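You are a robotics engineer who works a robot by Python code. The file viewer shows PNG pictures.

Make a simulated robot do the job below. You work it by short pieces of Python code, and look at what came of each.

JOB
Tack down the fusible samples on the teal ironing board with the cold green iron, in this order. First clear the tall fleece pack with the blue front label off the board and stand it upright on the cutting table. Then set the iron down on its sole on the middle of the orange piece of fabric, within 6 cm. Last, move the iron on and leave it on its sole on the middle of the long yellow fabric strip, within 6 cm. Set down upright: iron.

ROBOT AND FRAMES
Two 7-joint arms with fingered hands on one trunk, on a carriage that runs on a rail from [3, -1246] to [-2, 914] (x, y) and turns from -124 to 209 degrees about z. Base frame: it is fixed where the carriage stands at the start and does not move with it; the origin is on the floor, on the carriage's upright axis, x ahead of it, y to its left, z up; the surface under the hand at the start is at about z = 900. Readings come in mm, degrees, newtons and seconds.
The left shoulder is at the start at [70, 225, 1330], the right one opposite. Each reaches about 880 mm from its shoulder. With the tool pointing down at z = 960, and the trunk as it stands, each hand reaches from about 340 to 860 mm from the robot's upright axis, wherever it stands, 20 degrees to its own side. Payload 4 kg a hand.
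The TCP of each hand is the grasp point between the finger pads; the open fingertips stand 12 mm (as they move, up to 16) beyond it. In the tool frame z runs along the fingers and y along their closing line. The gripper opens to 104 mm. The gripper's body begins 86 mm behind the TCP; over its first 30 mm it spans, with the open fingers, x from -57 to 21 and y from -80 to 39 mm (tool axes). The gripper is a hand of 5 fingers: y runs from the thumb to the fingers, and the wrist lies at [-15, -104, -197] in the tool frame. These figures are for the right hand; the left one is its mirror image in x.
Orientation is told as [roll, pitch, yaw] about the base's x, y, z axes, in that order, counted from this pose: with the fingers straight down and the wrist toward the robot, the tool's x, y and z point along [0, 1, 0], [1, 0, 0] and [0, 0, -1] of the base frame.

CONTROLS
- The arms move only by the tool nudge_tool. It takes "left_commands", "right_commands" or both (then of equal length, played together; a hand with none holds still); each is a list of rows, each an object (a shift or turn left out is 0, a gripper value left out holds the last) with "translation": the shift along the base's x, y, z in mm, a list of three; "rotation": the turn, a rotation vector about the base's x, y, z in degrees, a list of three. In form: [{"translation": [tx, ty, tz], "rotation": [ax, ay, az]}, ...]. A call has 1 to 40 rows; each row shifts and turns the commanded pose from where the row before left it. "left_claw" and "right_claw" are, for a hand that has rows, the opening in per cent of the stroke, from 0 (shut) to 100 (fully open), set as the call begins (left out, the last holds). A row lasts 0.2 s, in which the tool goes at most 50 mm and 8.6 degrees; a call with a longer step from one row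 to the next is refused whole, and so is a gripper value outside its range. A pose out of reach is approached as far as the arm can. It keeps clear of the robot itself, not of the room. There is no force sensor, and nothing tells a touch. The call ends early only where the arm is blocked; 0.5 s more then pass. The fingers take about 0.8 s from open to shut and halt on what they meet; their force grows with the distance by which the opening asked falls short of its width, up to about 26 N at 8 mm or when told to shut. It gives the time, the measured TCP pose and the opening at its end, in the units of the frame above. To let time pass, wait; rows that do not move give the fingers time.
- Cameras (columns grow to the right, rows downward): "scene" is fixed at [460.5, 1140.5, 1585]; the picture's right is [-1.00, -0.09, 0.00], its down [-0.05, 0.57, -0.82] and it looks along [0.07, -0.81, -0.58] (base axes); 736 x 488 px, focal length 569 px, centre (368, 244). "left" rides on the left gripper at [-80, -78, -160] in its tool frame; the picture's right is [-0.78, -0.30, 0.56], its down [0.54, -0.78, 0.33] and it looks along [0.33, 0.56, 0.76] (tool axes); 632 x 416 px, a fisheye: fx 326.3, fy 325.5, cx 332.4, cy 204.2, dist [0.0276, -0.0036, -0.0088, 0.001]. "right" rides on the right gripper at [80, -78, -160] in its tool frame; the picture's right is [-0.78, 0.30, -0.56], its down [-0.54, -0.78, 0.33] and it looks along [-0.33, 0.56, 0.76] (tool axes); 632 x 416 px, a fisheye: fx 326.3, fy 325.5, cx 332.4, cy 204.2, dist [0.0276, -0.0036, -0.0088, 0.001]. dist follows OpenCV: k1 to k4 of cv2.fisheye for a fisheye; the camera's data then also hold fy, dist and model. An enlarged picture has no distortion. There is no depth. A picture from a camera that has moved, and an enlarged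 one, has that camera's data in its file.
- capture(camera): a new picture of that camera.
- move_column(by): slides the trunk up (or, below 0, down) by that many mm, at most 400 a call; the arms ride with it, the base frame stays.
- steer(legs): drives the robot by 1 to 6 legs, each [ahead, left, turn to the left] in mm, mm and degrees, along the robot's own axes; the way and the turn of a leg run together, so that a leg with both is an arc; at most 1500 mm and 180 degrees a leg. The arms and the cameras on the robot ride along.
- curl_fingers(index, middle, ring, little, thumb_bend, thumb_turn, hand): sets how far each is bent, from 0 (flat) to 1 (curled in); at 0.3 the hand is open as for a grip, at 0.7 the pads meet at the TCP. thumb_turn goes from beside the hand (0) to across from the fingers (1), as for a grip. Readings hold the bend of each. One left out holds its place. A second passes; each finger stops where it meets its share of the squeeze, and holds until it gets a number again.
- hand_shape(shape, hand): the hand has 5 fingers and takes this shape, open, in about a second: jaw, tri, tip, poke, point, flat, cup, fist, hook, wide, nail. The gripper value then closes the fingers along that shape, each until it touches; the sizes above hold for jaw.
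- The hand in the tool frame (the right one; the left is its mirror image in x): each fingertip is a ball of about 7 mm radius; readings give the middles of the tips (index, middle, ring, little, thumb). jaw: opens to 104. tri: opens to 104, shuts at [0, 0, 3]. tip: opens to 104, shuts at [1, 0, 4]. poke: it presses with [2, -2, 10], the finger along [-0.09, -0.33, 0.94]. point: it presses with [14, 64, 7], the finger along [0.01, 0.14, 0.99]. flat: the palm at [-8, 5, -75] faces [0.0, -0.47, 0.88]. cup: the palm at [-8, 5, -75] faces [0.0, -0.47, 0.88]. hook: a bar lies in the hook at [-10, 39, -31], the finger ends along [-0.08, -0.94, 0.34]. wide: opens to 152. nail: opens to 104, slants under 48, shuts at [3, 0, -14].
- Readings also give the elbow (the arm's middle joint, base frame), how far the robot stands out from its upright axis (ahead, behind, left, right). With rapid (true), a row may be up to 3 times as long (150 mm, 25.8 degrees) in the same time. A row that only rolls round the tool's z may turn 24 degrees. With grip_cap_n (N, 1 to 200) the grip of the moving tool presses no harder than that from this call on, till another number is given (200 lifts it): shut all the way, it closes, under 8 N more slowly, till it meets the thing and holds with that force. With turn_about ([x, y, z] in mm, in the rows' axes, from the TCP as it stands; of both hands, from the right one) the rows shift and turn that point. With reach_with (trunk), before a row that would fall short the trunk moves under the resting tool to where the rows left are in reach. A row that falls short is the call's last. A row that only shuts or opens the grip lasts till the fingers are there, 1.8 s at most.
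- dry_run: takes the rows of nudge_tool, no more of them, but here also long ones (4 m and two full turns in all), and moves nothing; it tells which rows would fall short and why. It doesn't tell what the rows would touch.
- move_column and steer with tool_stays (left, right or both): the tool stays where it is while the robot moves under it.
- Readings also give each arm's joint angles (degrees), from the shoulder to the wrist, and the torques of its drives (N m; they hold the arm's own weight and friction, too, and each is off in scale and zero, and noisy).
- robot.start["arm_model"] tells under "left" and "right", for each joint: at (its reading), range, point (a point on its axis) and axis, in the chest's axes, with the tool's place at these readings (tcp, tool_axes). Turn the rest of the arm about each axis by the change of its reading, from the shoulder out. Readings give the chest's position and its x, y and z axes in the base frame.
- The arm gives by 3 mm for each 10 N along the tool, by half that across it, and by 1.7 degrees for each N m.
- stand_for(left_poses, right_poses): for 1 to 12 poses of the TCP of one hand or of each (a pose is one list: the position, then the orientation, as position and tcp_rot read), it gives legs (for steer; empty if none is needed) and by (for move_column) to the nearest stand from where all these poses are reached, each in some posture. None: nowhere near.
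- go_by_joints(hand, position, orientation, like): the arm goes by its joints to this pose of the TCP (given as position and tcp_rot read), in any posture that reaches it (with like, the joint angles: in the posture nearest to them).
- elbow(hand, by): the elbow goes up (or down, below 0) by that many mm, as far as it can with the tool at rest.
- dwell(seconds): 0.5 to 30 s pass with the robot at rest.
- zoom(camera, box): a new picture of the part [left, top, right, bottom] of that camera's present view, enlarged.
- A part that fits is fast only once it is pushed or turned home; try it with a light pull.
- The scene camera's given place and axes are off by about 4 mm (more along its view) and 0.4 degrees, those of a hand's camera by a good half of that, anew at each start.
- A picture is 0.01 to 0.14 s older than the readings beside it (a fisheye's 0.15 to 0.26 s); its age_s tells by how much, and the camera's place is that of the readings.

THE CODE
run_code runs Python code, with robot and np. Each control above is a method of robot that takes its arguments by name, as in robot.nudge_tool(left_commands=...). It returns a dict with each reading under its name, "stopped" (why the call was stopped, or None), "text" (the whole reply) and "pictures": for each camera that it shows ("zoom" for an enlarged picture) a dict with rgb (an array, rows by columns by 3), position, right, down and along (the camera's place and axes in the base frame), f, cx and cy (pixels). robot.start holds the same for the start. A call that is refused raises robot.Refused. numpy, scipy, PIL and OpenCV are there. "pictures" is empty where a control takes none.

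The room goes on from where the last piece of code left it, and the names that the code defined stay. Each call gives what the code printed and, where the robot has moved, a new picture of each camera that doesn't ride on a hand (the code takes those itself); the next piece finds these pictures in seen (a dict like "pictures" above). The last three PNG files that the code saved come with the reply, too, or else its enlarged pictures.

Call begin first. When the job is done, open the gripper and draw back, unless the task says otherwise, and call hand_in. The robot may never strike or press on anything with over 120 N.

Request:
begin()

```text
The code runs in /workdir/runs/start0.
clock: 0.0
left_position: [271.9, 417.2, 1278.2]
left_tcp_rot: [0.0, 0.0, -0.1]
left_finger_gap: 103.6
left_shape: jaw
left_bend: [0.3, 0.3, 0.3, 0.3, 0.3, 0.97]
left_fingertips: [[-6.6, 57.6, 2.5], [11.3, 58.8, 4.3], [28.5, 60.4, -0.1], [42.8, 56.6, -18.8], [0.2, -59.1, 1.8]]
left_joint angles: [83.9, 128.2, -51.1, 138.6, 108.9, -73.2, 16.4]
left_joint torques: [-2.09, 0.96, 5.09, -3.53, -0.22, 0.72, -0.01]
left_elbow: [-123.7, 501.6, 1362.8]
right_position: [444.3, 75.9, 1249.8]
right_tcp_rot: [0.0, 0.0, -0.1]
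right_finger_gap: 103.4
right_shape: jaw
right_bend: [0.3, 0.3, 0.3, 0.3, 0.3, 0.97]
right_fingertips: [[6.4, 58.3, 3.4], [-10.4, 59.3, 3.7], [-27.4, 59.0, -0.6], [-43.1, 57.5, -19.4], [0.2, -58.7, 2.3]]
right_joint angles: [107.9, 8.5, -85.1, 110.3, -107.2, 98.2, -80.2]
right_joint torques: [16.43, 1.37, 8.32, -1.51, -0.59, 0.35, -0.14]
right_elbow: [393.3, -257.0, 1436.5]
trunk travel left (down, up): [-825.0, 115.0]
robot x, y, heading: [0.3, -1.1, 0.0]
stands out: [521.0, 228.0, 1135.0, 1466.0]
chest position: [0.1, 0.8, 1329.8]
chest axes: [[1.0, 0.0, 0.0], [0.0, 1.0, 0.0], [0.0, 0.0, 1.0]]
at 0 s; pictures: scene
```

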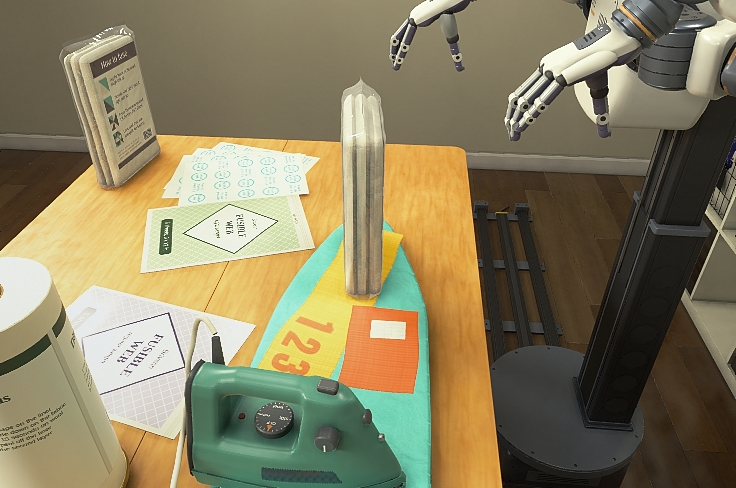

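```python
from PIL import Image
import json
print({k:(v if k not in('pictures',) else list(v.keys())) for k,v in robot.start.items()})
def save(p,name,s=1):
    im=Image.fromarray(p['rgb'])
    if s!=1: im=im.resize((int(im.width*s),int(im.height*s)),Image.LANCZOS)
    im.save(name)
P={}
for c in ['scene','left','right']:
    r=robot.capture(camera=c); p=r['pictures'][c]; P[c]=p
    print(c,{k:v for k,v in p.items() if k!='rgb'})
    save(p,c+'.png',2)
```

```text
{'stopped': None, 'text': 'clock: 0.0\nleft_position: [271.9, 417.2, 1278.2]\nleft_tcp_rot: [0.0, 0.0, -0.1]\nleft_finger_gap: 103.6\nleft_shape: jaw\nleft_bend: [0.3, 0.3, 0.3, 0.3, 0.3, 0.97]\nleft_fingertips: [[-6.6, 57.6, 2.5], [11.3, 58.8, 4.3], [28.5, 60.4, -0.1], [42.8, 56.6, -18.8], [0.2, -59.1, 1.8]]\nleft_joint angles: [83.9, 128.2, -51.1, 138.6, 108.9, -73.2, 16.4]\nleft_joint torques: [-2.09, 0.96, 5.09, -3.53, -0.22, 0.72, -0.01]\nleft_elbow: [-123.7, 501.6, 1362.8]\nright_position: [444.3, 75.9, 1249.8]\nright_tcp_rot: [0.0, 0.0, -0.1]\nright_finger_gap: 103.4\nright_shape: jaw\nright_bend: [0.3, 0.3, 0.3, 0.3, 0.3, 0.97]\nright_fingertips: [[6.4, 58.3, 3.4], [-10.4, 59.3, 3.7], [-27.4, 59.0, -0.6], [-43.1, 57.5, -19.4], [0.2, -58.7, 2.3]]\nright_joint angles: [107.9, 8.5, -85.1, 110.3, -107.2, 98.2, -80.2]\nright_joint torques: [16.43, 1.37, 8.32, -1.51, -0.59, 0.35, -0.14]\nright_elbow: [393.3, -257.0, 1436.5]\ntrunk travel left (down, up): [-825.0, 115.0]\nrobot x, y, heading: [0.3, -1.1, 0.0]\nstands out: [521.0, 228.0, 1135.0, 1466.0]\nchest position: [0.1, 0.8, 1329.8]\nchest axes: [[1.0, 0.0, 0.0], [0.0, 1.0, 0.0], [0.0, 0.0, 1.0]]', 'clock': 0.0, 'left_position': [271.9, 417.2, 1278.2], 'left_tcp_rot': [0.0, 0.0, -0.1], 'left_finger_gap': 103.6, 'left_shape': 'jaw', 'left_bend': [0.3, 0.3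, 0.3, 0.3, 0.3, 0.97], 'left_fingertips': [[-6.6, 57.6, 2.5], [11.3, 58.8, 4.3], [28.5, 60.4, -0.1], [42.8, 56.6, -18.8], [0.2, -59.1, 1.8]], 'left_joint angles': [83.9, 128.2, -51.1, 138.6, 108.9, -73.2, 16.4], 'left_joint torques': [-2.09, 0.96, 5.09, -3.53, -0.22, 0.72, -0.01], 'left_elbow': [-123.7, 501.6, 1362.8], 'right_position': [444.3, 75.9, 1249.8], 'right_tcp_rot': [0.0, 0.0, -0.1], 'right_finger_gap': 103.4, 'right_shape': 'jaw', 'right_bend': [0.3, 0.3, 0.3, 0.3, 0.3, 0.97], 'right_fingertips': [[6.4, 58.3, 3.4], [-10.4, 59.3, 3.7], [-27.4, 59.0, -0.6], [-43.1, 57.5, -19.4], [0.2, -58.7, 2.3]], 'right_joint angles': [107.9, 8.5, -85.1, 110.3, -107.2, 98.2, -80.2], 'right_joint torques': [16.43, 1.37, 8.32, -1.51, -0.59, 0.35, -0.14], 'right_elbow': [393.3, -257.0, 1436.5], 'trunk travel left (down, up)': [-825.0, 115.0], 'robot x, y, heading': [0.3, -1.1, 0.0], 'stands out': [521.0, 228.0, 1135.0, 1466.0], 'chest position': [0.1, 0.8, 1329.8], 'chest axes': [[1.0, 0.0, 0.0], [0.0, 1.0, 0.0], [0.0, 0.0, 1.0]], 'pictures': ['scene', 'right', 'left'], 'arm_model': {'left': {'at': [83.95, 128.16, -51.13, 138.57, 108.88, -73.16, 16.45], 'range': [[-66.0, 170.0], [-23.0, 147.0], [-147.0, 147.0], [2.0, 144.0], [-164.0, 164.0], [-115.0, 115.0], [-172.0, 172.0]], 'point': [[70.0, 155.0, 0.0], [70.0, 225.0, 0.0], [7.3, 305.2, 6.6], [-125.4, 502.0, 33.3], [-30.5, 491.8, 75.5], [166.9, 432.8, 145.5], [200.0, 432.8, 101.6]], 'axis': [[0.0, -1.0, 0.0], [0.1054, 0.0, 0.9944], [0.6144, -0.7863, -0.0651], [0.4087, 0.3877, -0.8262], [-0.9072, 0.2712, -0.3215], [-0.2263, -0.959, -0.1704], [-0.6022, 0.0003, 0.7984]], 'slides': [False, False, False, False, False, False, False], 'tcp': [271.4, 417.7, -51.7], 'tool_axes': [[0.0003, 1.0, -0.0001], [1.0, -0.0003, 0.0005], [0.0005,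 -0.0001, -1.0]]}, 'right': {'at': [107.9, 8.52, -85.1, 110.3, -107.17, 98.22, -80.2], 'range': [[-66.0, 170.0], [-23.0, 147.0], [-147.0, 147.0], [2.0, 144.0], [-164.0, 164.0], [-115.0, 115.0], [-172.0, 172.0]], 'point': [[70.0, -155.0, 0.0], [70.0, -225.0, 0.0], [166.0, -240.1, 31.0], [392.2, -255.7, 105.9], [388.2, -151.7, 113.8], [340.5, 60.6, 116.7], [373.6, 60.5, 72.8]], 'axis': [[0.0, -1.0, 0.0], [0.3074, 0.0, -0.9516], [0.9411, -0.1482, 0.304], [-0.3183, -0.0845, 0.9442], [-0.2194, 0.9756, 0.0133], [-0.7872, -0.1689, -0.5932], [0.6019, -0.0003, -0.7986]], 'slides': [False, False, False, False, False, False, False], 'tcp': [444.9, 75.5, -80.5], 'tool_axes': [[0.0012, 1.0, 0.0006], [1.0, -0.0012, 0.0001], [0.0001, 0.0006, -1.0]]}}}
scene {'position': array([ 460.5, 1140.5, 1585. ]), 'right': array([-0.9962, -0.0875,  0.    ]), 'down': array([-0.0503,  0.5733, -0.8178]), 'along': array([ 0.0715, -0.8147, -0.5755]), 'f': 568.7, 'cx': 368.0, 'cy': 244.0, 'age_s': 0.117}
left {'position': array([ 192.7,  336.7, 1436.5]), 'right': array([-0.2979, -0.776 , -0.5559]), 'down': array([-0.7764,  0.5358, -0.3318]), 'along': array([ 0.5553,  0.3327, -0.7622]), 'f': 326.3, 'cx': 332.4, 'cy': 204.2, 'fy': 325.5, 'dist': array([ 0.0276, -0.0036, -0.0088,  0.001 ]), 'model': 'fisheye', 'age_s': 0.167}
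right {'position': array([ 366.9,  156.7, 1409.8]), 'right': array([ 0.2962, -0.7766,  0.556 ]), 'down': array([-0.7772, -0.5344, -0.3323]), 'along': array([ 0.5553, -0.3337, -0.7618]), 'f': 326.3, 'cx': 332.4, 'cy': 204.2, 'fy': 325.5, 'dist': array([ 0.0276, -0.0036, -0.0088,  0.001 ]), 'model': 'fisheye', 'age_s': 0.163}
at 0 s; pictures: scene.png, left.png, right.png
```

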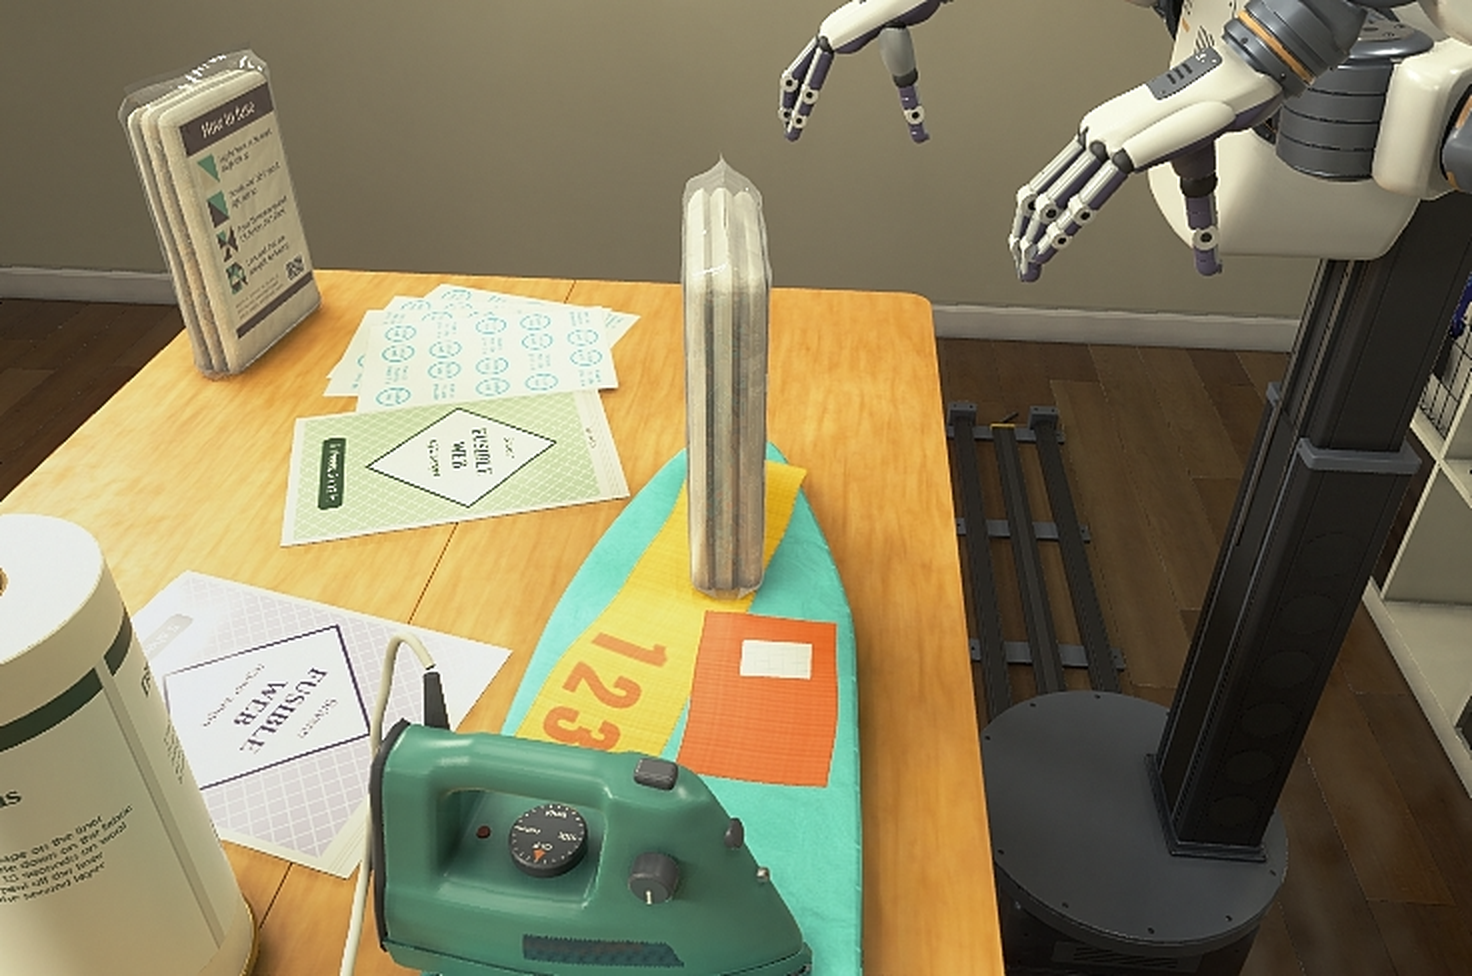

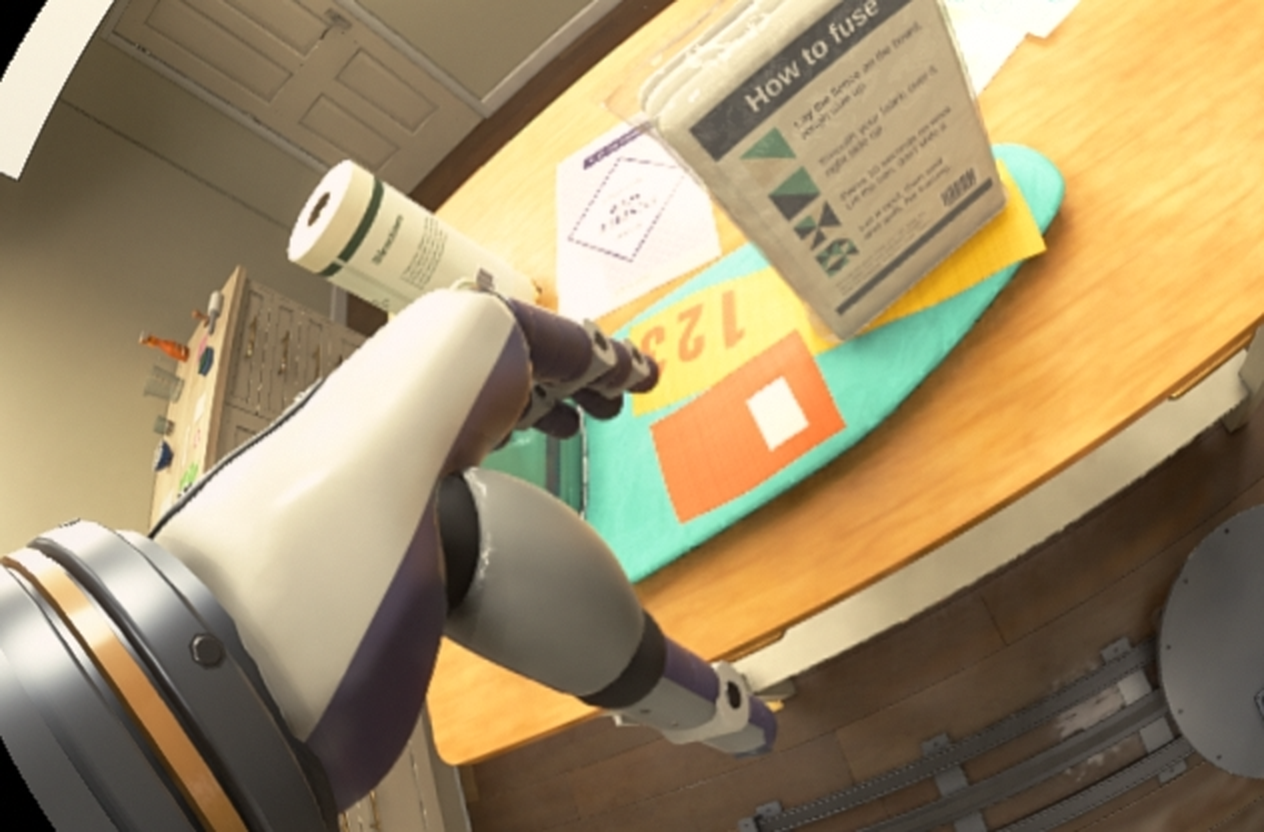

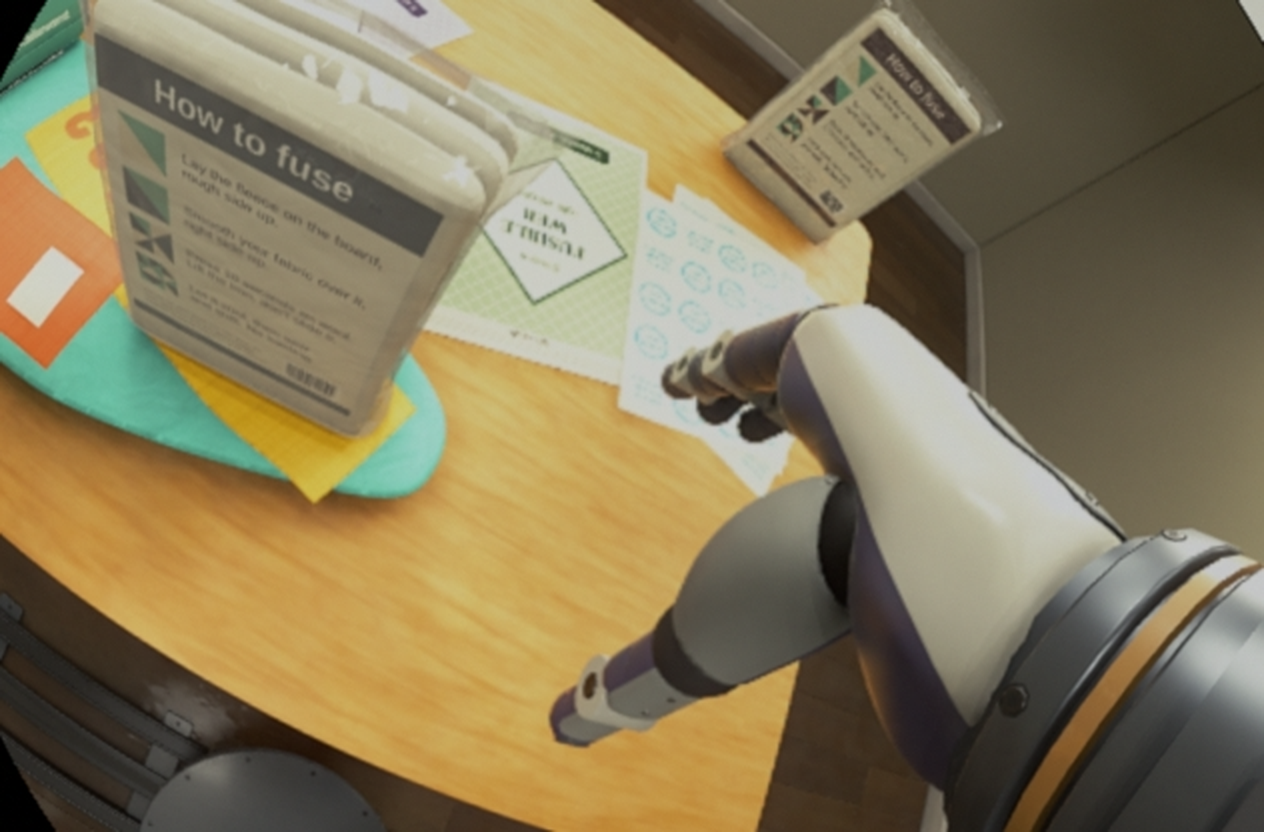

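```python
import cv2
from scipy.spatial.transform import Rotation as Rot
np.set_printoptions(precision=1,suppress=True)
def ray(p,u,v):
    fy=p.get('fy',p['f'])
    x=(u-p['cx'])/p['f']; y=(v-p['cy'])/fy
    if p.get('model')=='fisheye':
        td=np.hypot(x,y); k=p['dist']; t=td
        for _ in range(20):
            t=td/(1+k[0]*t**2+k[1]*t**4+k[2]*t**6+k[3]*t**8)
        s=np.sin(t)/max(td,1e-9)
        d=np.array([x*s,y*s,np.cos(t)])
    else: d=np.array([x,y,1.])
    w=d[0]*np.array(p['right'])+d[1]*np.array(p['down'])+d[2]*np.array(p['along'])
    return np.array(p['position'],float),w/np.linalg.norm(w)
def onz(p,u,v,z):
    o,d=ray(p,u,v); return o+d*(z-o[2])/d[2]
def onplane(p,u,v,ax,val):
    o,d=ray(p,u,v); return o+d*(val-o[ax])/d[ax]
def proj(p,X):
    X=np.atleast_2d(np.array(X,float))-np.array(p['position'])
    x=X@p['right'];y=X@p['down'];z=X@p['along']
    fy=p.get('fy',p['f'])
    if p.get('model')=='fisheye':
        r=np.hypot(x,y);t=np.arctan2(r,z);k=p['dist']
        td=t*(1+k[0]*t**2+k[1]*t**4+k[2]*t**6+k[3]*t**8)
        s=td/np.maximum(r,1e-9)
        return np.c_[p['cx']+p['f']*x*s,p['cy']+fy*y*s]
    return np.c_[p['cx']+p['f']*x/z,p['cy']+fy*y/z]
def tri(*obs):
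    A=np.zeros((3,3));b=np.zeros(3);rs=[]
    for p,u,v in obs:
        o,d=ray(p,u,v);M=np.eye(3)-np.outer(d,d);A+=M;b+=M@o;rs.append((o,M))
    X=np.linalg.solve(A,b)
    return X,[round(float(np.linalg.norm(M@(X-o))),1) for o,M in rs]
S,L,R=P['scene'],P['left'],P['right']
h=lambda p,u,v:(p,u/2-.25,v/2-.25)
print('orange corners')
print(tri(h(S,707,611),h(L,798,330)))
print(tri(h(S,836,623),h(L,846,427),h(R,48,368)))
print(tri(h(S,828,787),h(L,682,523)))
print('white',tri(h(S,812,645),h(L,808,426),h(R,40,328)))
print('yellow',tri(h(S,807,468),h(L,1046,250),h(R,315,502)))
print('green paper',tri(h(S,629,497),h(R,426,330)), tri(h(S,296,418),h(R,648,150)))
print('lilac',tri(h(S,512,651),h(L,720,257)))
z=robot.zoom(camera='scene',box=[150,280,460,488])['pictures']['zoom'];save(z,'z1.png');print({k:v for k,v in z.items() if k!='rgb'},z['rgb'].shape)
Z1=z
z=robot.zoom(camera='scene',box=[200,60,530,330])['pictures']['zoom'];save(z,'z2.png');Z2=z
```

```text
orange corners
(array([550.5, 400.7, 930.3]), [0.9, 0.9])
(array([439.3, 404.9, 928.4]), [1.0, 2.1, 1.6])
(array([442. , 583.9, 929.6]), [0.4, 0.4])
white (array([459.2, 433.7, 928.2]), [0.9, 2.3, 2.0])
yellow (array([472.7, 174.2, 931.8]), [0.6, 1.7, 1.3])
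green paper (array([663.2, 175.7, 888.4]), [4.8, 4.8]) (array([1054.6,   86.8,  907.1]), [0.5, 0.5])
lilac (array([715.9, 437.7, 903.5]), [1.6, 1.6])
{'position': array([ 460.5, 1140.5, 1585. ]), 'right': array([-1. , -0.1,  0. ]), 'down': array([-0.1,  0.6, -0.8]), 'along': array([ 0.1, -0.8, -0.6]), 'f': 1334.3, 'cx': 515.8, 'cy': -84.5, 'age_s': 0.117} (488, 736, 3)
at 0 s; pictures: z1.png, z2.png
```

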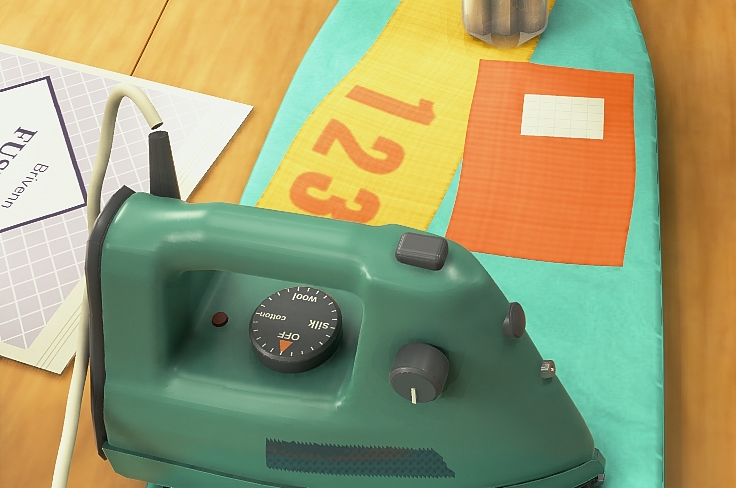

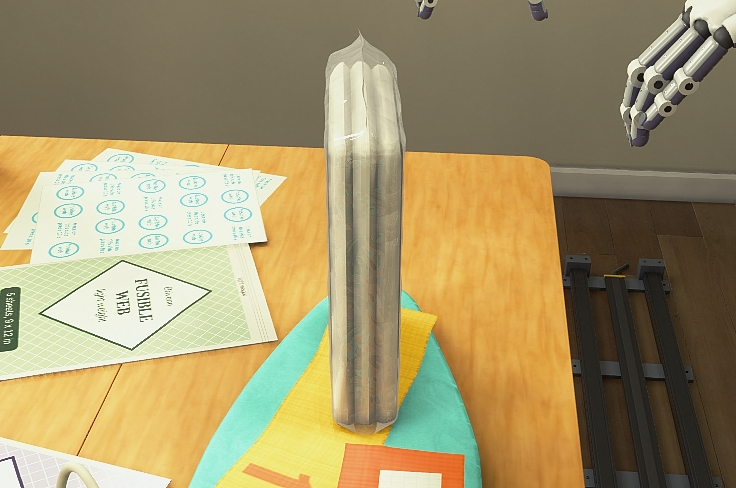

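```python
np.set_printoptions(precision=2,suppress=True)
def hz(p,u,v,z): return onz(*h(p,u,v),z)
print('orange',[hz(S,*q,929.5) for q in [(707,611),(836,623),(828,787),(680,765)]])
print('orangeL',[hz(L,*q,929.5) for q in [(798,330),(846,427),(682,523),(651,427)]])
print('yellow S',[hz(S,*q,929.5) for q in [(807,468),(688,480),(650,540),(590,630),(520,730),(660,752),(690,690)]])
print('yellow L',[hz(L,*q,929.5) for q in [(1046,250),(1000,165),(635,415),(625,335),(770,268)]])
print('yellow R',[hz(R,*q,929.5) for q in [(315,502),(414,408),(25,133),(85,97)]])
print('table',[hz(S,*q,900) for q in [(930,296),(1003,975),(320,270),(0,500),(185,330)]])
print('tableR',[hz(R,*q,900) for q in [(868,230),(755,830),(300,765),(0,545),(590,0)]])
print('tableL',[hz(L,*q,900) for q in [(445,765),(1262,320),(415,215),(690,0)]])
print('pack bottom S',[hz(S,*q,930) for q in [(692,590),(762,592)]])
print('pack bottom L',[hz(L,*q,930) for q in [(843,342),(1006,208)]])
print('pack bottom R',[hz(R,*q,930) for q in [(135,325),(358,438),(388,420)]])
print('label corners',tri(h(L,690,130),h(R,96,30)),tri(h(L,719,161),h(R,100,88)),tri(h(L,838,306),h(R,134,302)),tri(h(L,995,174),h(R,351,409)))
print('papers',[hz(S,*q,900) for q in [(629,497),(282,546),(296,418),(598,390),(640,316),(440,284),(324,394),(618,388),(512,651),(188,571),(348,877)]])
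print('pack2',[hz(S,*q,900) for q in [(205,378),(240,375),(322,305)]])
print('roll',[hz(S,*q,900) for q in [(258,930),(240,880)]])
```

```text
orange [array([551.3 , 398.95, 929.5 ]), array([439.44, 404.69, 929.5 ]), array([442.38, 583.59, 929.5 ]), array([552.57, 572.47, 929.5 ])]
orangeL [array([550.03, 401.01, 929.5 ]), array([437.49, 406.45, 929.5 ]), array([441.69, 584.03, 929.5 ]), array([553.45, 580.18, 929.5 ])]
yellow S [array([472.96, 169.74, 929.5 ]), array([592.15, 201.95, 929.5 ]), array([615.66, 303.55, 929.5 ]), array([647.84, 431.89, 929.5 ]), array([679.64, 548.72, 929.5 ]), array([569.2 , 561.23, 929.5 ]), array([554.51, 494.85, 929.5 ])]
yellow L [array([472.04, 173.59, 929.5 ]), array([574.93, 147.53, 929.5 ]), array([577.92, 592.97, 929.5 ]), array([679.52, 571.69, 929.5 ]), array([633.61, 393.09, 929.5 ])]
yellow R [array([474.46, 174.76, 929.5 ]), array([579.79, 147.18, 929.5 ]), array([575.44, 590.39, 929.5 ]), array([639.23, 574.61, 929.5 ])]
table [array([ 320.29, -311.67,  900.  ]), array([324.71, 703.73, 900.  ]), array([1190.62, -321.18,  900.  ]), array([1300.73,  257.81,  900.  ]), array([1293.93, -124.26,  900.  ])]
tableR [array([1293.74, -300.74,  900.  ]), array([ 377.56, -317.77,  900.  ]), array([300.12,  98.7 , 900.  ]), array([315.46, 370.32, 900.  ]), array([1287.54,  288.64,  900.  ])]
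tableL [array([ 322.48, 1026.43,  900.  ]), array([316.21,  48.13, 900.  ]), array([1362.93,  944.  ,  900.  ]), array([1268.75,  253.25,  900.  ])]
pack bottom S [array([567.55, 372.74, 930.  ]), array([505.44, 370.03, 930.  ])]
pack bottom L [array([510.59, 370.68, 930.  ]), array([530.71, 174.43, 930.  ])]
pack bottom R [array([507.07, 366.53, 930.  ]), array([533.65, 171.92, 930.  ]), array([559.16, 159.62, 930.  ])]
label corners (array([ 506.16,  356.64, 1213.7 ]), [1.0, 1.0]) (array([ 505.66,  355.24, 1181.97]), [1.7, 1.7]) (array([503.01, 353.36, 989.98]), [1.6, 1.6]) (array([523.22, 182.4 , 995.12]), [2.6, 2.6])
papers [array([655.16, 195.76, 900.  ]), array([979.14, 306.79, 900.  ]), array([1061.47,   74.98,  900.  ]), array([728.11, -18.22, 900.  ]), array([ 708.8 , -216.27,  900.  ]), array([1004.45, -290.32,  900.  ]), array([1050.24,   19.52,  900.  ]), array([705.15, -25.  , 900.  ]), array([718.68, 432.56, 900.  ]), array([1052.1,  351.8,  900. ]), array([776.69, 668.53, 900.  ])]
pack2 [array([1208.82,   -4.98,  900.  ]), array([1169.76,  -15.81,  900.  ]), array([1144.1 , -211.25,  900.  ])]
roll [array([821.87, 714.47, 900.  ]), array([851.4 , 677.56, 900.  ])]
at 0 s; pictures: none, as the robot has not moved
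```

```python
for q in [(329,150),(403,150),(360,138),(333,415),(398,418),(365,432)]:
    print(q,onplane(Z2,*q,1,370))
for q in [(328,68),(396,68),(360,32),(360,63)]:
    print(q,onplane(Z2,*q,1,185))
last={}
def st(r,hs=('left','right')):
    last.update(r)
    print('t',r['clock'],'stopped',r['stopped'])
    for s in hs:
        print(s,r[s+'_position'],r[s+'_tcp_rot'],'gap',r[s+'_finger_gap'],'J',r[s+'_joint angles'],'el',r[s+'_elbow'])
    return r
def rows(d=(0,0,0),rot=(0,0,0),step=30,rstep=6,n=None):
    d=np.array(d,float);rot=np.array(rot,float)
    if n is None: n=max(1,int(np.ceil(max(np.linalg.norm(d)/step,np.linalg.norm(rot)/rstep))))
    return [{'translation':(d/n).tolist(),'rotation':(rot/n).tolist()} for _ in range(n)]
def cap(c,name=None,s=2):
    p=robot.capture(camera=c)['pictures'][c]
    if name: save(p,name,s)
    return p
rr=rows((0,260,20))
print(robot.dry_run(left_commands=rr)['text'])
```

```text
(329, 150) [ 564.72  370.   1221.83]
(403, 150) [ 503.88  370.   1224.32]
(360, 138) [ 539.05  370.   1233.48]
(333, 415) [567.85 370.   939.59]
(398, 418) [504.06 370.   940.44]
(365, 432) [536.46 370.   920.1 ]
(328, 68) [ 588.56  185.   1221.13]
(396, 68) [ 522.48  185.   1223.31]
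(360, 32) [ 557.1   185.   1257.47]
(360, 63) [ 557.33  185.   1227.15]
every row is in reach
left fingertips at the last pose, as now bent (base frame): [[329.0, 672.0, 1295.0], [330.0, 689.0, 1294.0], [331.0, 706.0, 1298.0], [328.0, 721.0, 1317.0], [212.0, 678.0, 1296.0]]
at 0 s; pictures: scene
```

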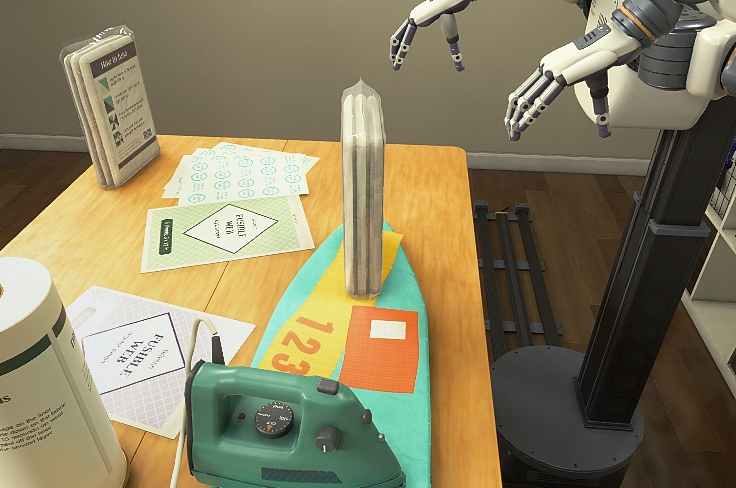

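```python
rr=rows((20,370,-20),step=40)
print(robot.dry_run(left_commands=rr)['text'])
r=st(robot.nudge_tool(left_commands=rr))
L1=cap('left','left.png')
```

```text
every row is in reach
left fingertips at the last pose, as now bent (base frame): [[349.0, 782.0, 1255.0], [350.0, 799.0, 1254.0], [351.0, 816.0, 1258.0], [348.0, 831.0, 1277.0], [232.0, 788.0, 1256.0]]
t 3.4 stopped None
left [291.8, 789.4, 1257.8] [0.0, 0.0, -0.1] gap 103.6 J [78.7, 103.6, -56.1, 54.9, 106.2, -84.9, -46.2] el [7.8, 559.4, 1349.2]
right [444.0, 75.7, 1249.9] [0.0, 0.0, -0.1] gap 103.4 J [108.3, 8.5, -84.6, 110.0, -106.7, 98.5, -80.6] el [391.8, -255.3, 1432.5]
at 3 s; pictures: scene, left.png
```

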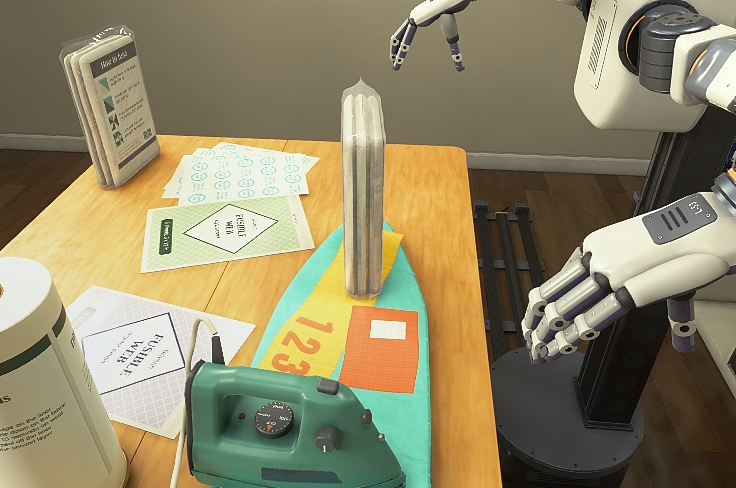

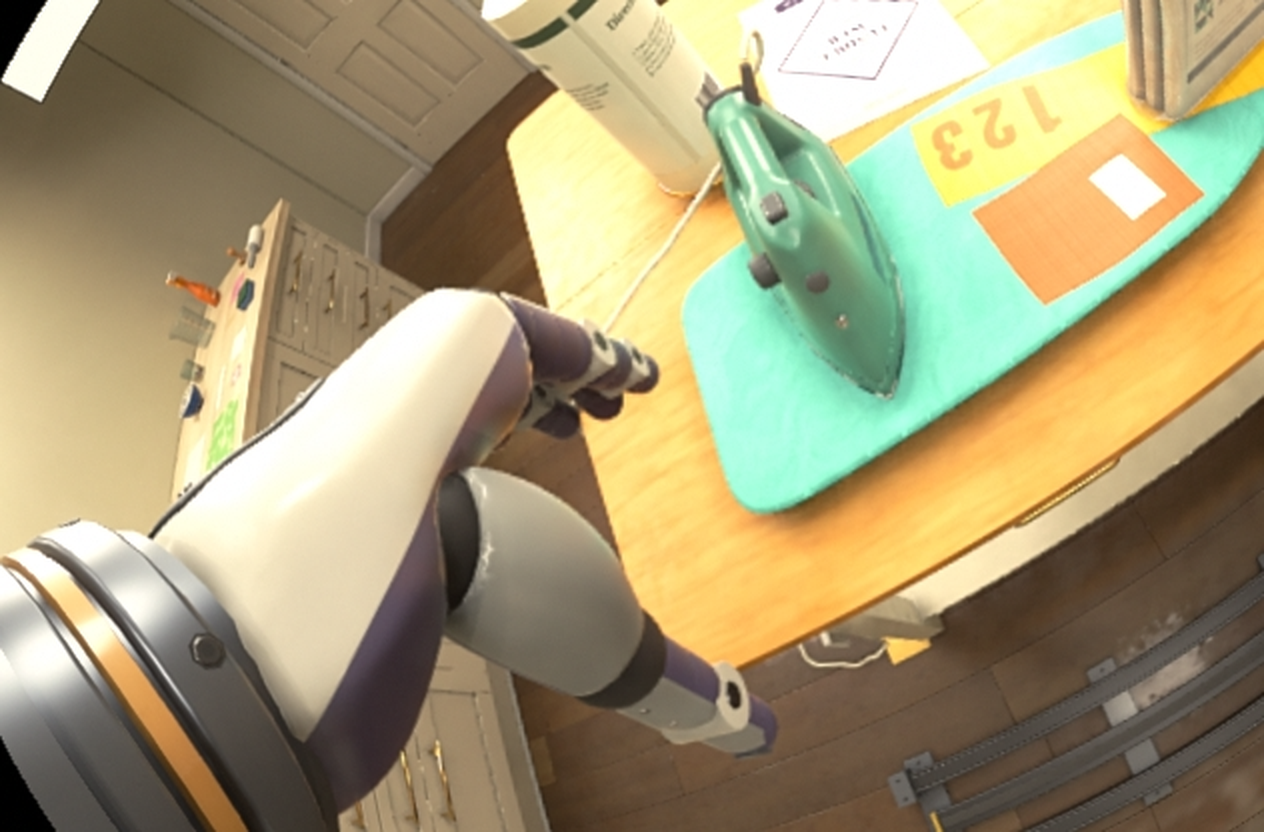

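```python
def zoom(c,box,name=None,s=1):
    p=robot.zoom(camera=c,box=box)['pictures']['zoom']
    if name: save(p,name,s)
    return p
ZL1=zoom('left',[310,0,490,210],'z1.png',2)
print(ZL1['rgb'].shape)
ZS1=zoom('scene',[170,300,420,488],'z2.png',2)
ZL2=zoom('left',[380,270,500,350],'z3.png',1)
```

```text
(632, 632, 3)
at 3 s; pictures: z1.png, z2.png, z3.png
```

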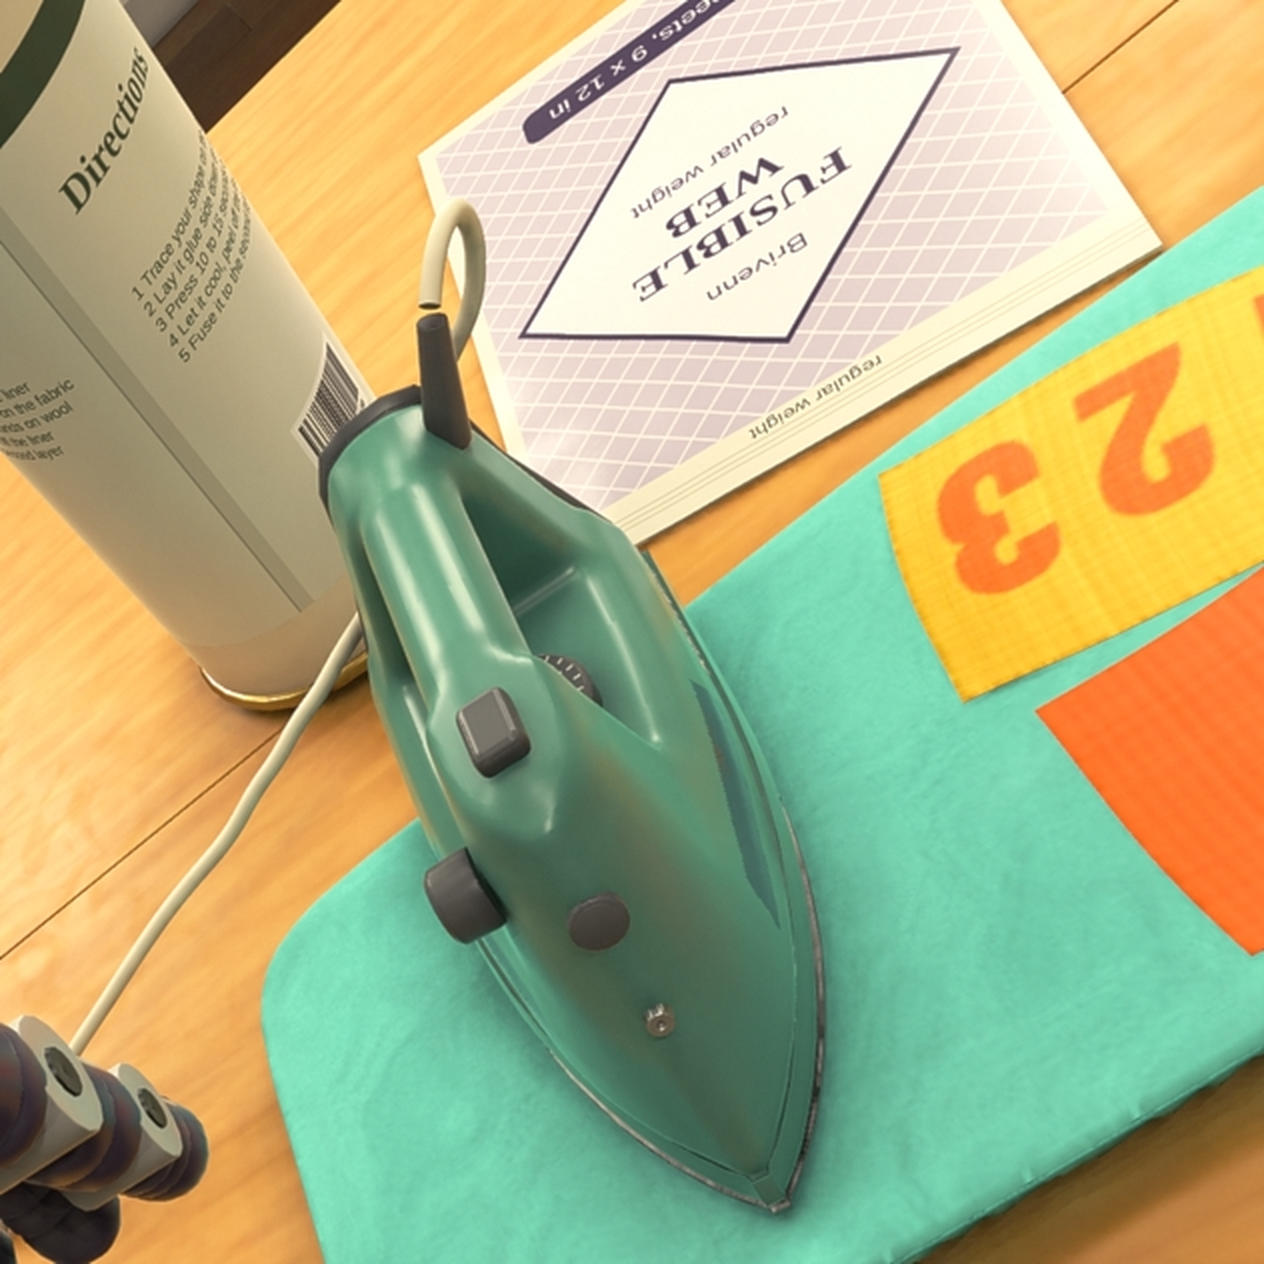

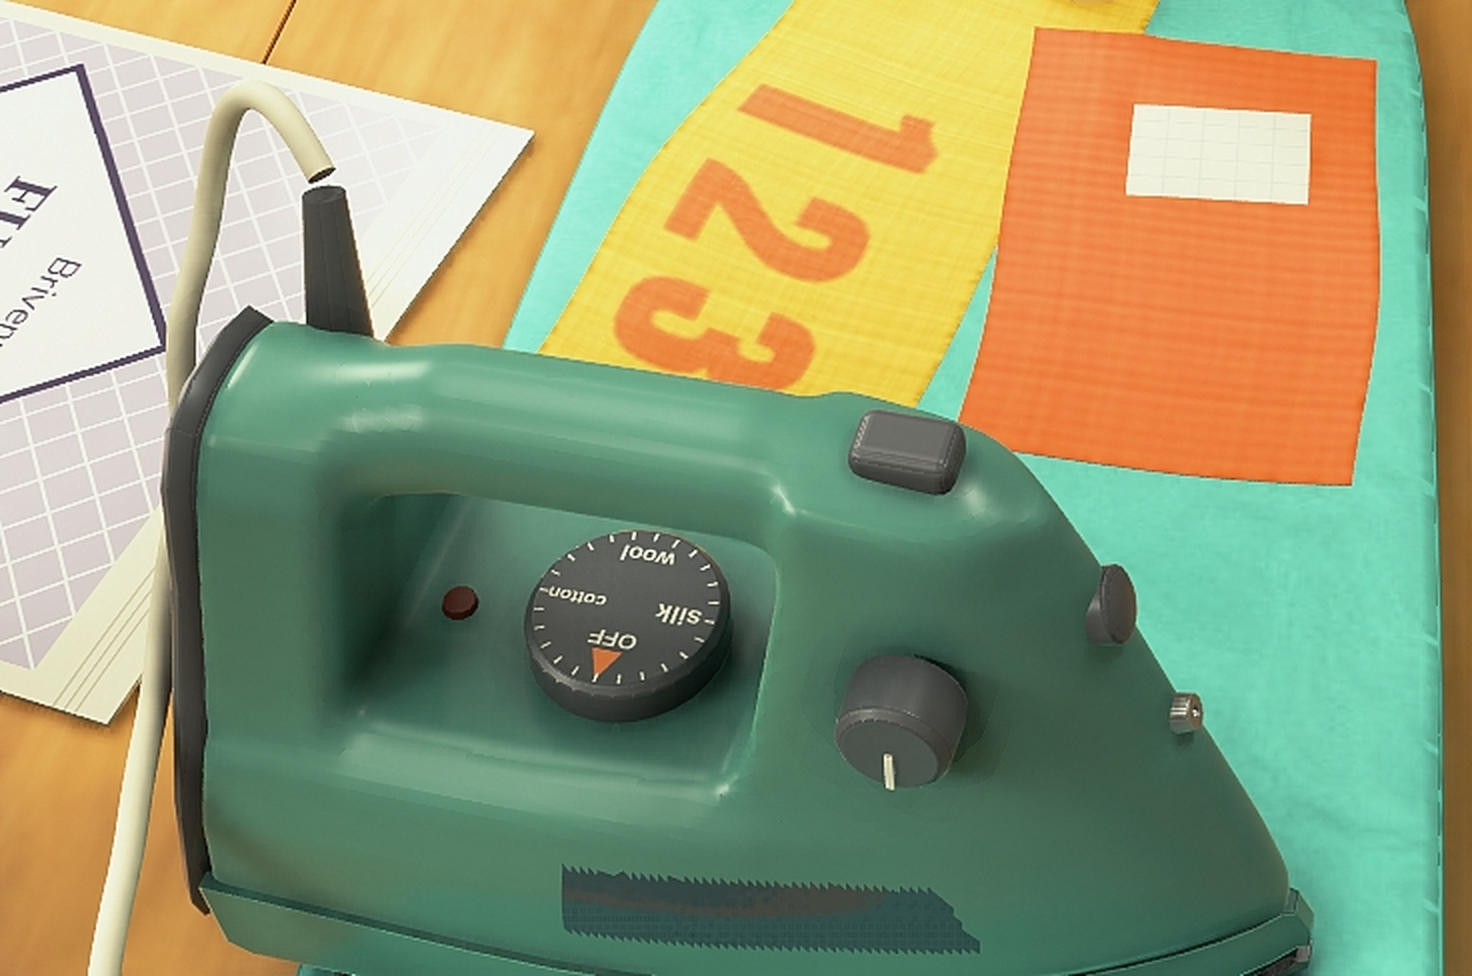

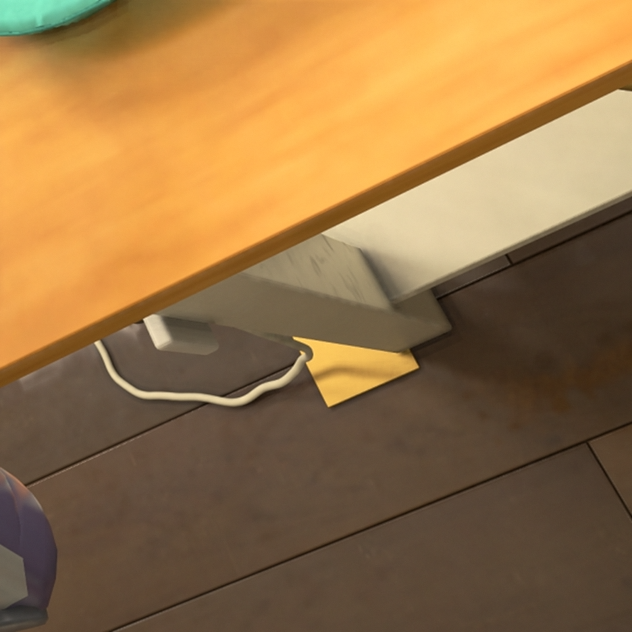

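```python
F={'button top':((908,441),(490,722)),'fill cap':((1120,603),(600,924)),'nozzle':((1195,714),(660,1025)),'nose':((1310,950),(779,1210)),
'boot tip':((324,192),(432,320)),'cord end':((323,176),(430,305)),'cord apex':((252,92),(457,210)),'heel top':((250,310),(372,405))}
for k,(a,b) in F.items(): print(k,tri(h(ZS1,*a),h(ZL1,*b)))
print('board',[hz(L1,*q,927) for q in [(765,512),(735,480),(686,310),(715,265),(850,165),(1120,15),(900,440),(1200,225)]])
print('yellow',[hz(L1,*q,929.5) for q in [(947,206),(911,127),(1125,45)]])
print('orange',[hz(L1,*q,929.5) for q in [(973,213),(1045,304),(1203,196),(1122,114)]])
print('cord',[hz(L1,*q,903) for q in [(605,330),(640,280),(680,225)]])
print('roll',[hz(L1,*q,905) for q in [(660,183),(680,194),(715,180)]])
print('sole edge',[hz(ZL1,*q,932) for q in [(779,1212),(815,1110),(824,1000),(805,870),(770,770),(690,615),(650,552),(700,1180),(600,1105),(520,1015)]])
```

```text
button top (array([ 542.2 ,  718.88, 1093.05]), [0.2, 0.2])
fill cap (array([ 495.68,  725.06, 1051.41]), [0.5, 0.5])
nozzle (array([ 478.44,  727.85, 1018.08]), [0.5, 0.5])
nose (array([448.93, 731.75, 935.63]), [1.0, 1.0])
boot tip (array([ 684.39,  667.7 , 1104.43]), [0.0, 0.0])
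cord end (array([ 684.59,  666.17, 1108.36]), [0.3, 0.3])
cord apex (array([ 708.18,  643.63, 1111.54]), [0.1, 0.1])
heel top (array([ 694.46,  694.52, 1090.78]), [1.8, 1.8])
board [array([424.36, 870.32, 927.  ]), array([465.43, 884.07, 927.  ]), array([662.29, 860.36, 927.  ]), array([689.77, 810.64, 927.  ]), array([693.37, 635.81, 927.  ]), array([657.61, 291.74, 927.  ]), array([416.74, 742.22, 927.  ]), array([422.44, 428.48, 927.  ])]
yellow [array([579.28, 592.02, 929.5 ]), array([685.94, 561.75, 929.5 ]), array([618.57, 325.98, 929.5 ])]
orange [array([556.76, 578.33, 929.5 ]), array([444.74, 582.93, 929.5 ]), array([440.29, 406.6 , 929.5 ]), array([553.32, 398.35, 929.5 ])]
cord [array([735.69, 969.17, 903.  ]), array([767.06, 903.82, 903.  ]), array([801.42, 829.62, 903.  ])]
roll [array([888.45, 826.25, 905.  ]), array([845.53, 810.66, 905.  ]), array([826.24, 764.84, 905.  ])]
sole edge [array([449.12, 732.83, 932.  ]), array([473.64, 706.19, 932.  ]), array([506.81, 684.25, 932.  ]), array([554.86, 664.41, 932.  ]), array([599.77, 653.25, 932.  ]), array([685.01, 641.02, 932.  ]), array([726.15, 637.57, 932.  ]), array([474.11, 748.58, 932.  ]), array([520.56, 764.29, 932.  ]), array([573.29, 772.79, 932.  ])]
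at 3 s; pictures: none, as the robot has not moved
```

```python
r=st(robot.nudge_tool(left_commands=rows((0,-330,40),n=9),right_commands=rows((0,-60,70),n=9)))
print(robot.stand_for(right_poses=[[548,280,1320,0,0,7],[548,280,1190,0,0,7],[520,-100,1160,0,0,7],[520,-100,1320,0,0,7]])['text'])
print(robot.stand_for(left_poses=[[600,711,1055,0,0,-98],[600,711,1200,0,0,-98],[496,500,1055,0,0,0],[580,380,1055,0,0,-14],[580,380,1200,0,0,-14]])['text'])
```

```text
t 5.6 stopped None
left [291.9, 457.0, 1298.7] [0.1, 0.0, 0.2] gap 103.6 J [80.4, 124.4, -48.6, 128.9, 109.3, -75.3, 11.2] el [-102.2, 513.4, 1368.8]
right [443.1, 14.9, 1320.8] [0.1, 0.0, -0.1] gap 103.4 J [116.6, 19.1, -81.1, 112.8, -97.0, 98.7, -87.5] el [361.7, -320.1, 1477.2]
legs: [[-0.3, 152.0, 0.0]]
by: 0.0
legs: [[-0.9, 452.0, 0.0], [0.0, 0.0, -15.0]]
by: 0.0
at 6 s; pictures: scene
```

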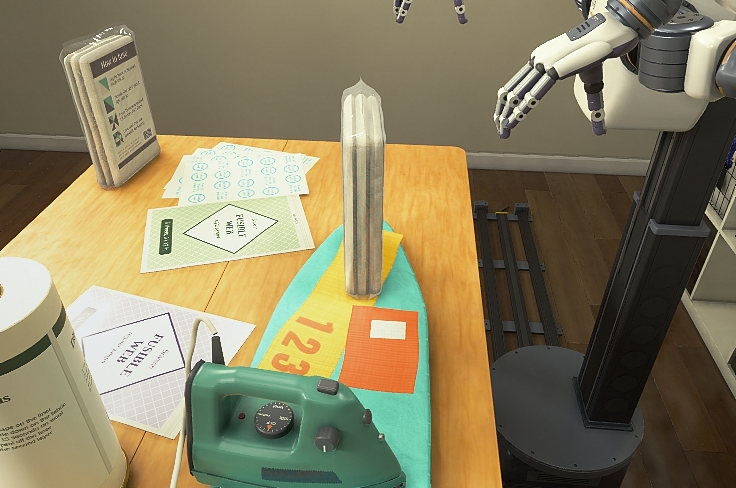

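```python
r=st(robot.steer(legs=[[0,280,0]])); print(r['robot x, y, heading'])
def Rm(rpy): return Rot.from_euler('xyz',rpy,degrees=True)
def plan(hand,pos,rpy=None,step=30,rstep=6,n=None):
    d=np.array(pos,float)-np.array(last[hand+'_position'])
    rv=(0,0,0) if rpy is None else (Rm(rpy)*Rm(last[hand+'_tcp_rot']).inv()).as_rotvec(degrees=True)
    return rows(d,rv,step,rstep,n)
def go(hand,pos,rpy=None,step=30,rstep=6,n=None,**kw):
    return st(robot.nudge_tool(**{hand+'_commands':plan(hand,pos,rpy,step,rstep,n)},**kw),(hand,))
go('right',(547,280,1310),(0,0,6.5))
R1=cap('right','right.png'); L2=cap('left','left.png')
```

```text
t 8.1 stopped None
left [291.1, 742.4, 1296.9] [-0.1, 0.0, 0.1] gap 103.6 J [80.4, 124.4, -48.7, 128.7, 109.4, -75.2, 11.0] el [-103.4, 792.7, 1368.2]
right [443.3, 298.2, 1320.2] [-0.1, 0.0, 0.0] gap 103.4 J [116.7, 19.1, -81.1, 112.7, -97.0, 98.7, -87.6] el [359.1, -34.9, 1475.7]
[-1.6, 281.2, 0.2]
t 9.5 stopped None
right [546.7, 278.8, 1309.2] [0.2, 0.0, 6.4] gap 103.6 J [110.7, 22.2, -83.9, 98.8, -103.7, 88.1, -109.5] el [373.2, -53.6, 1443.9]
at 9 s; pictures: scene, right.png, left.png
```

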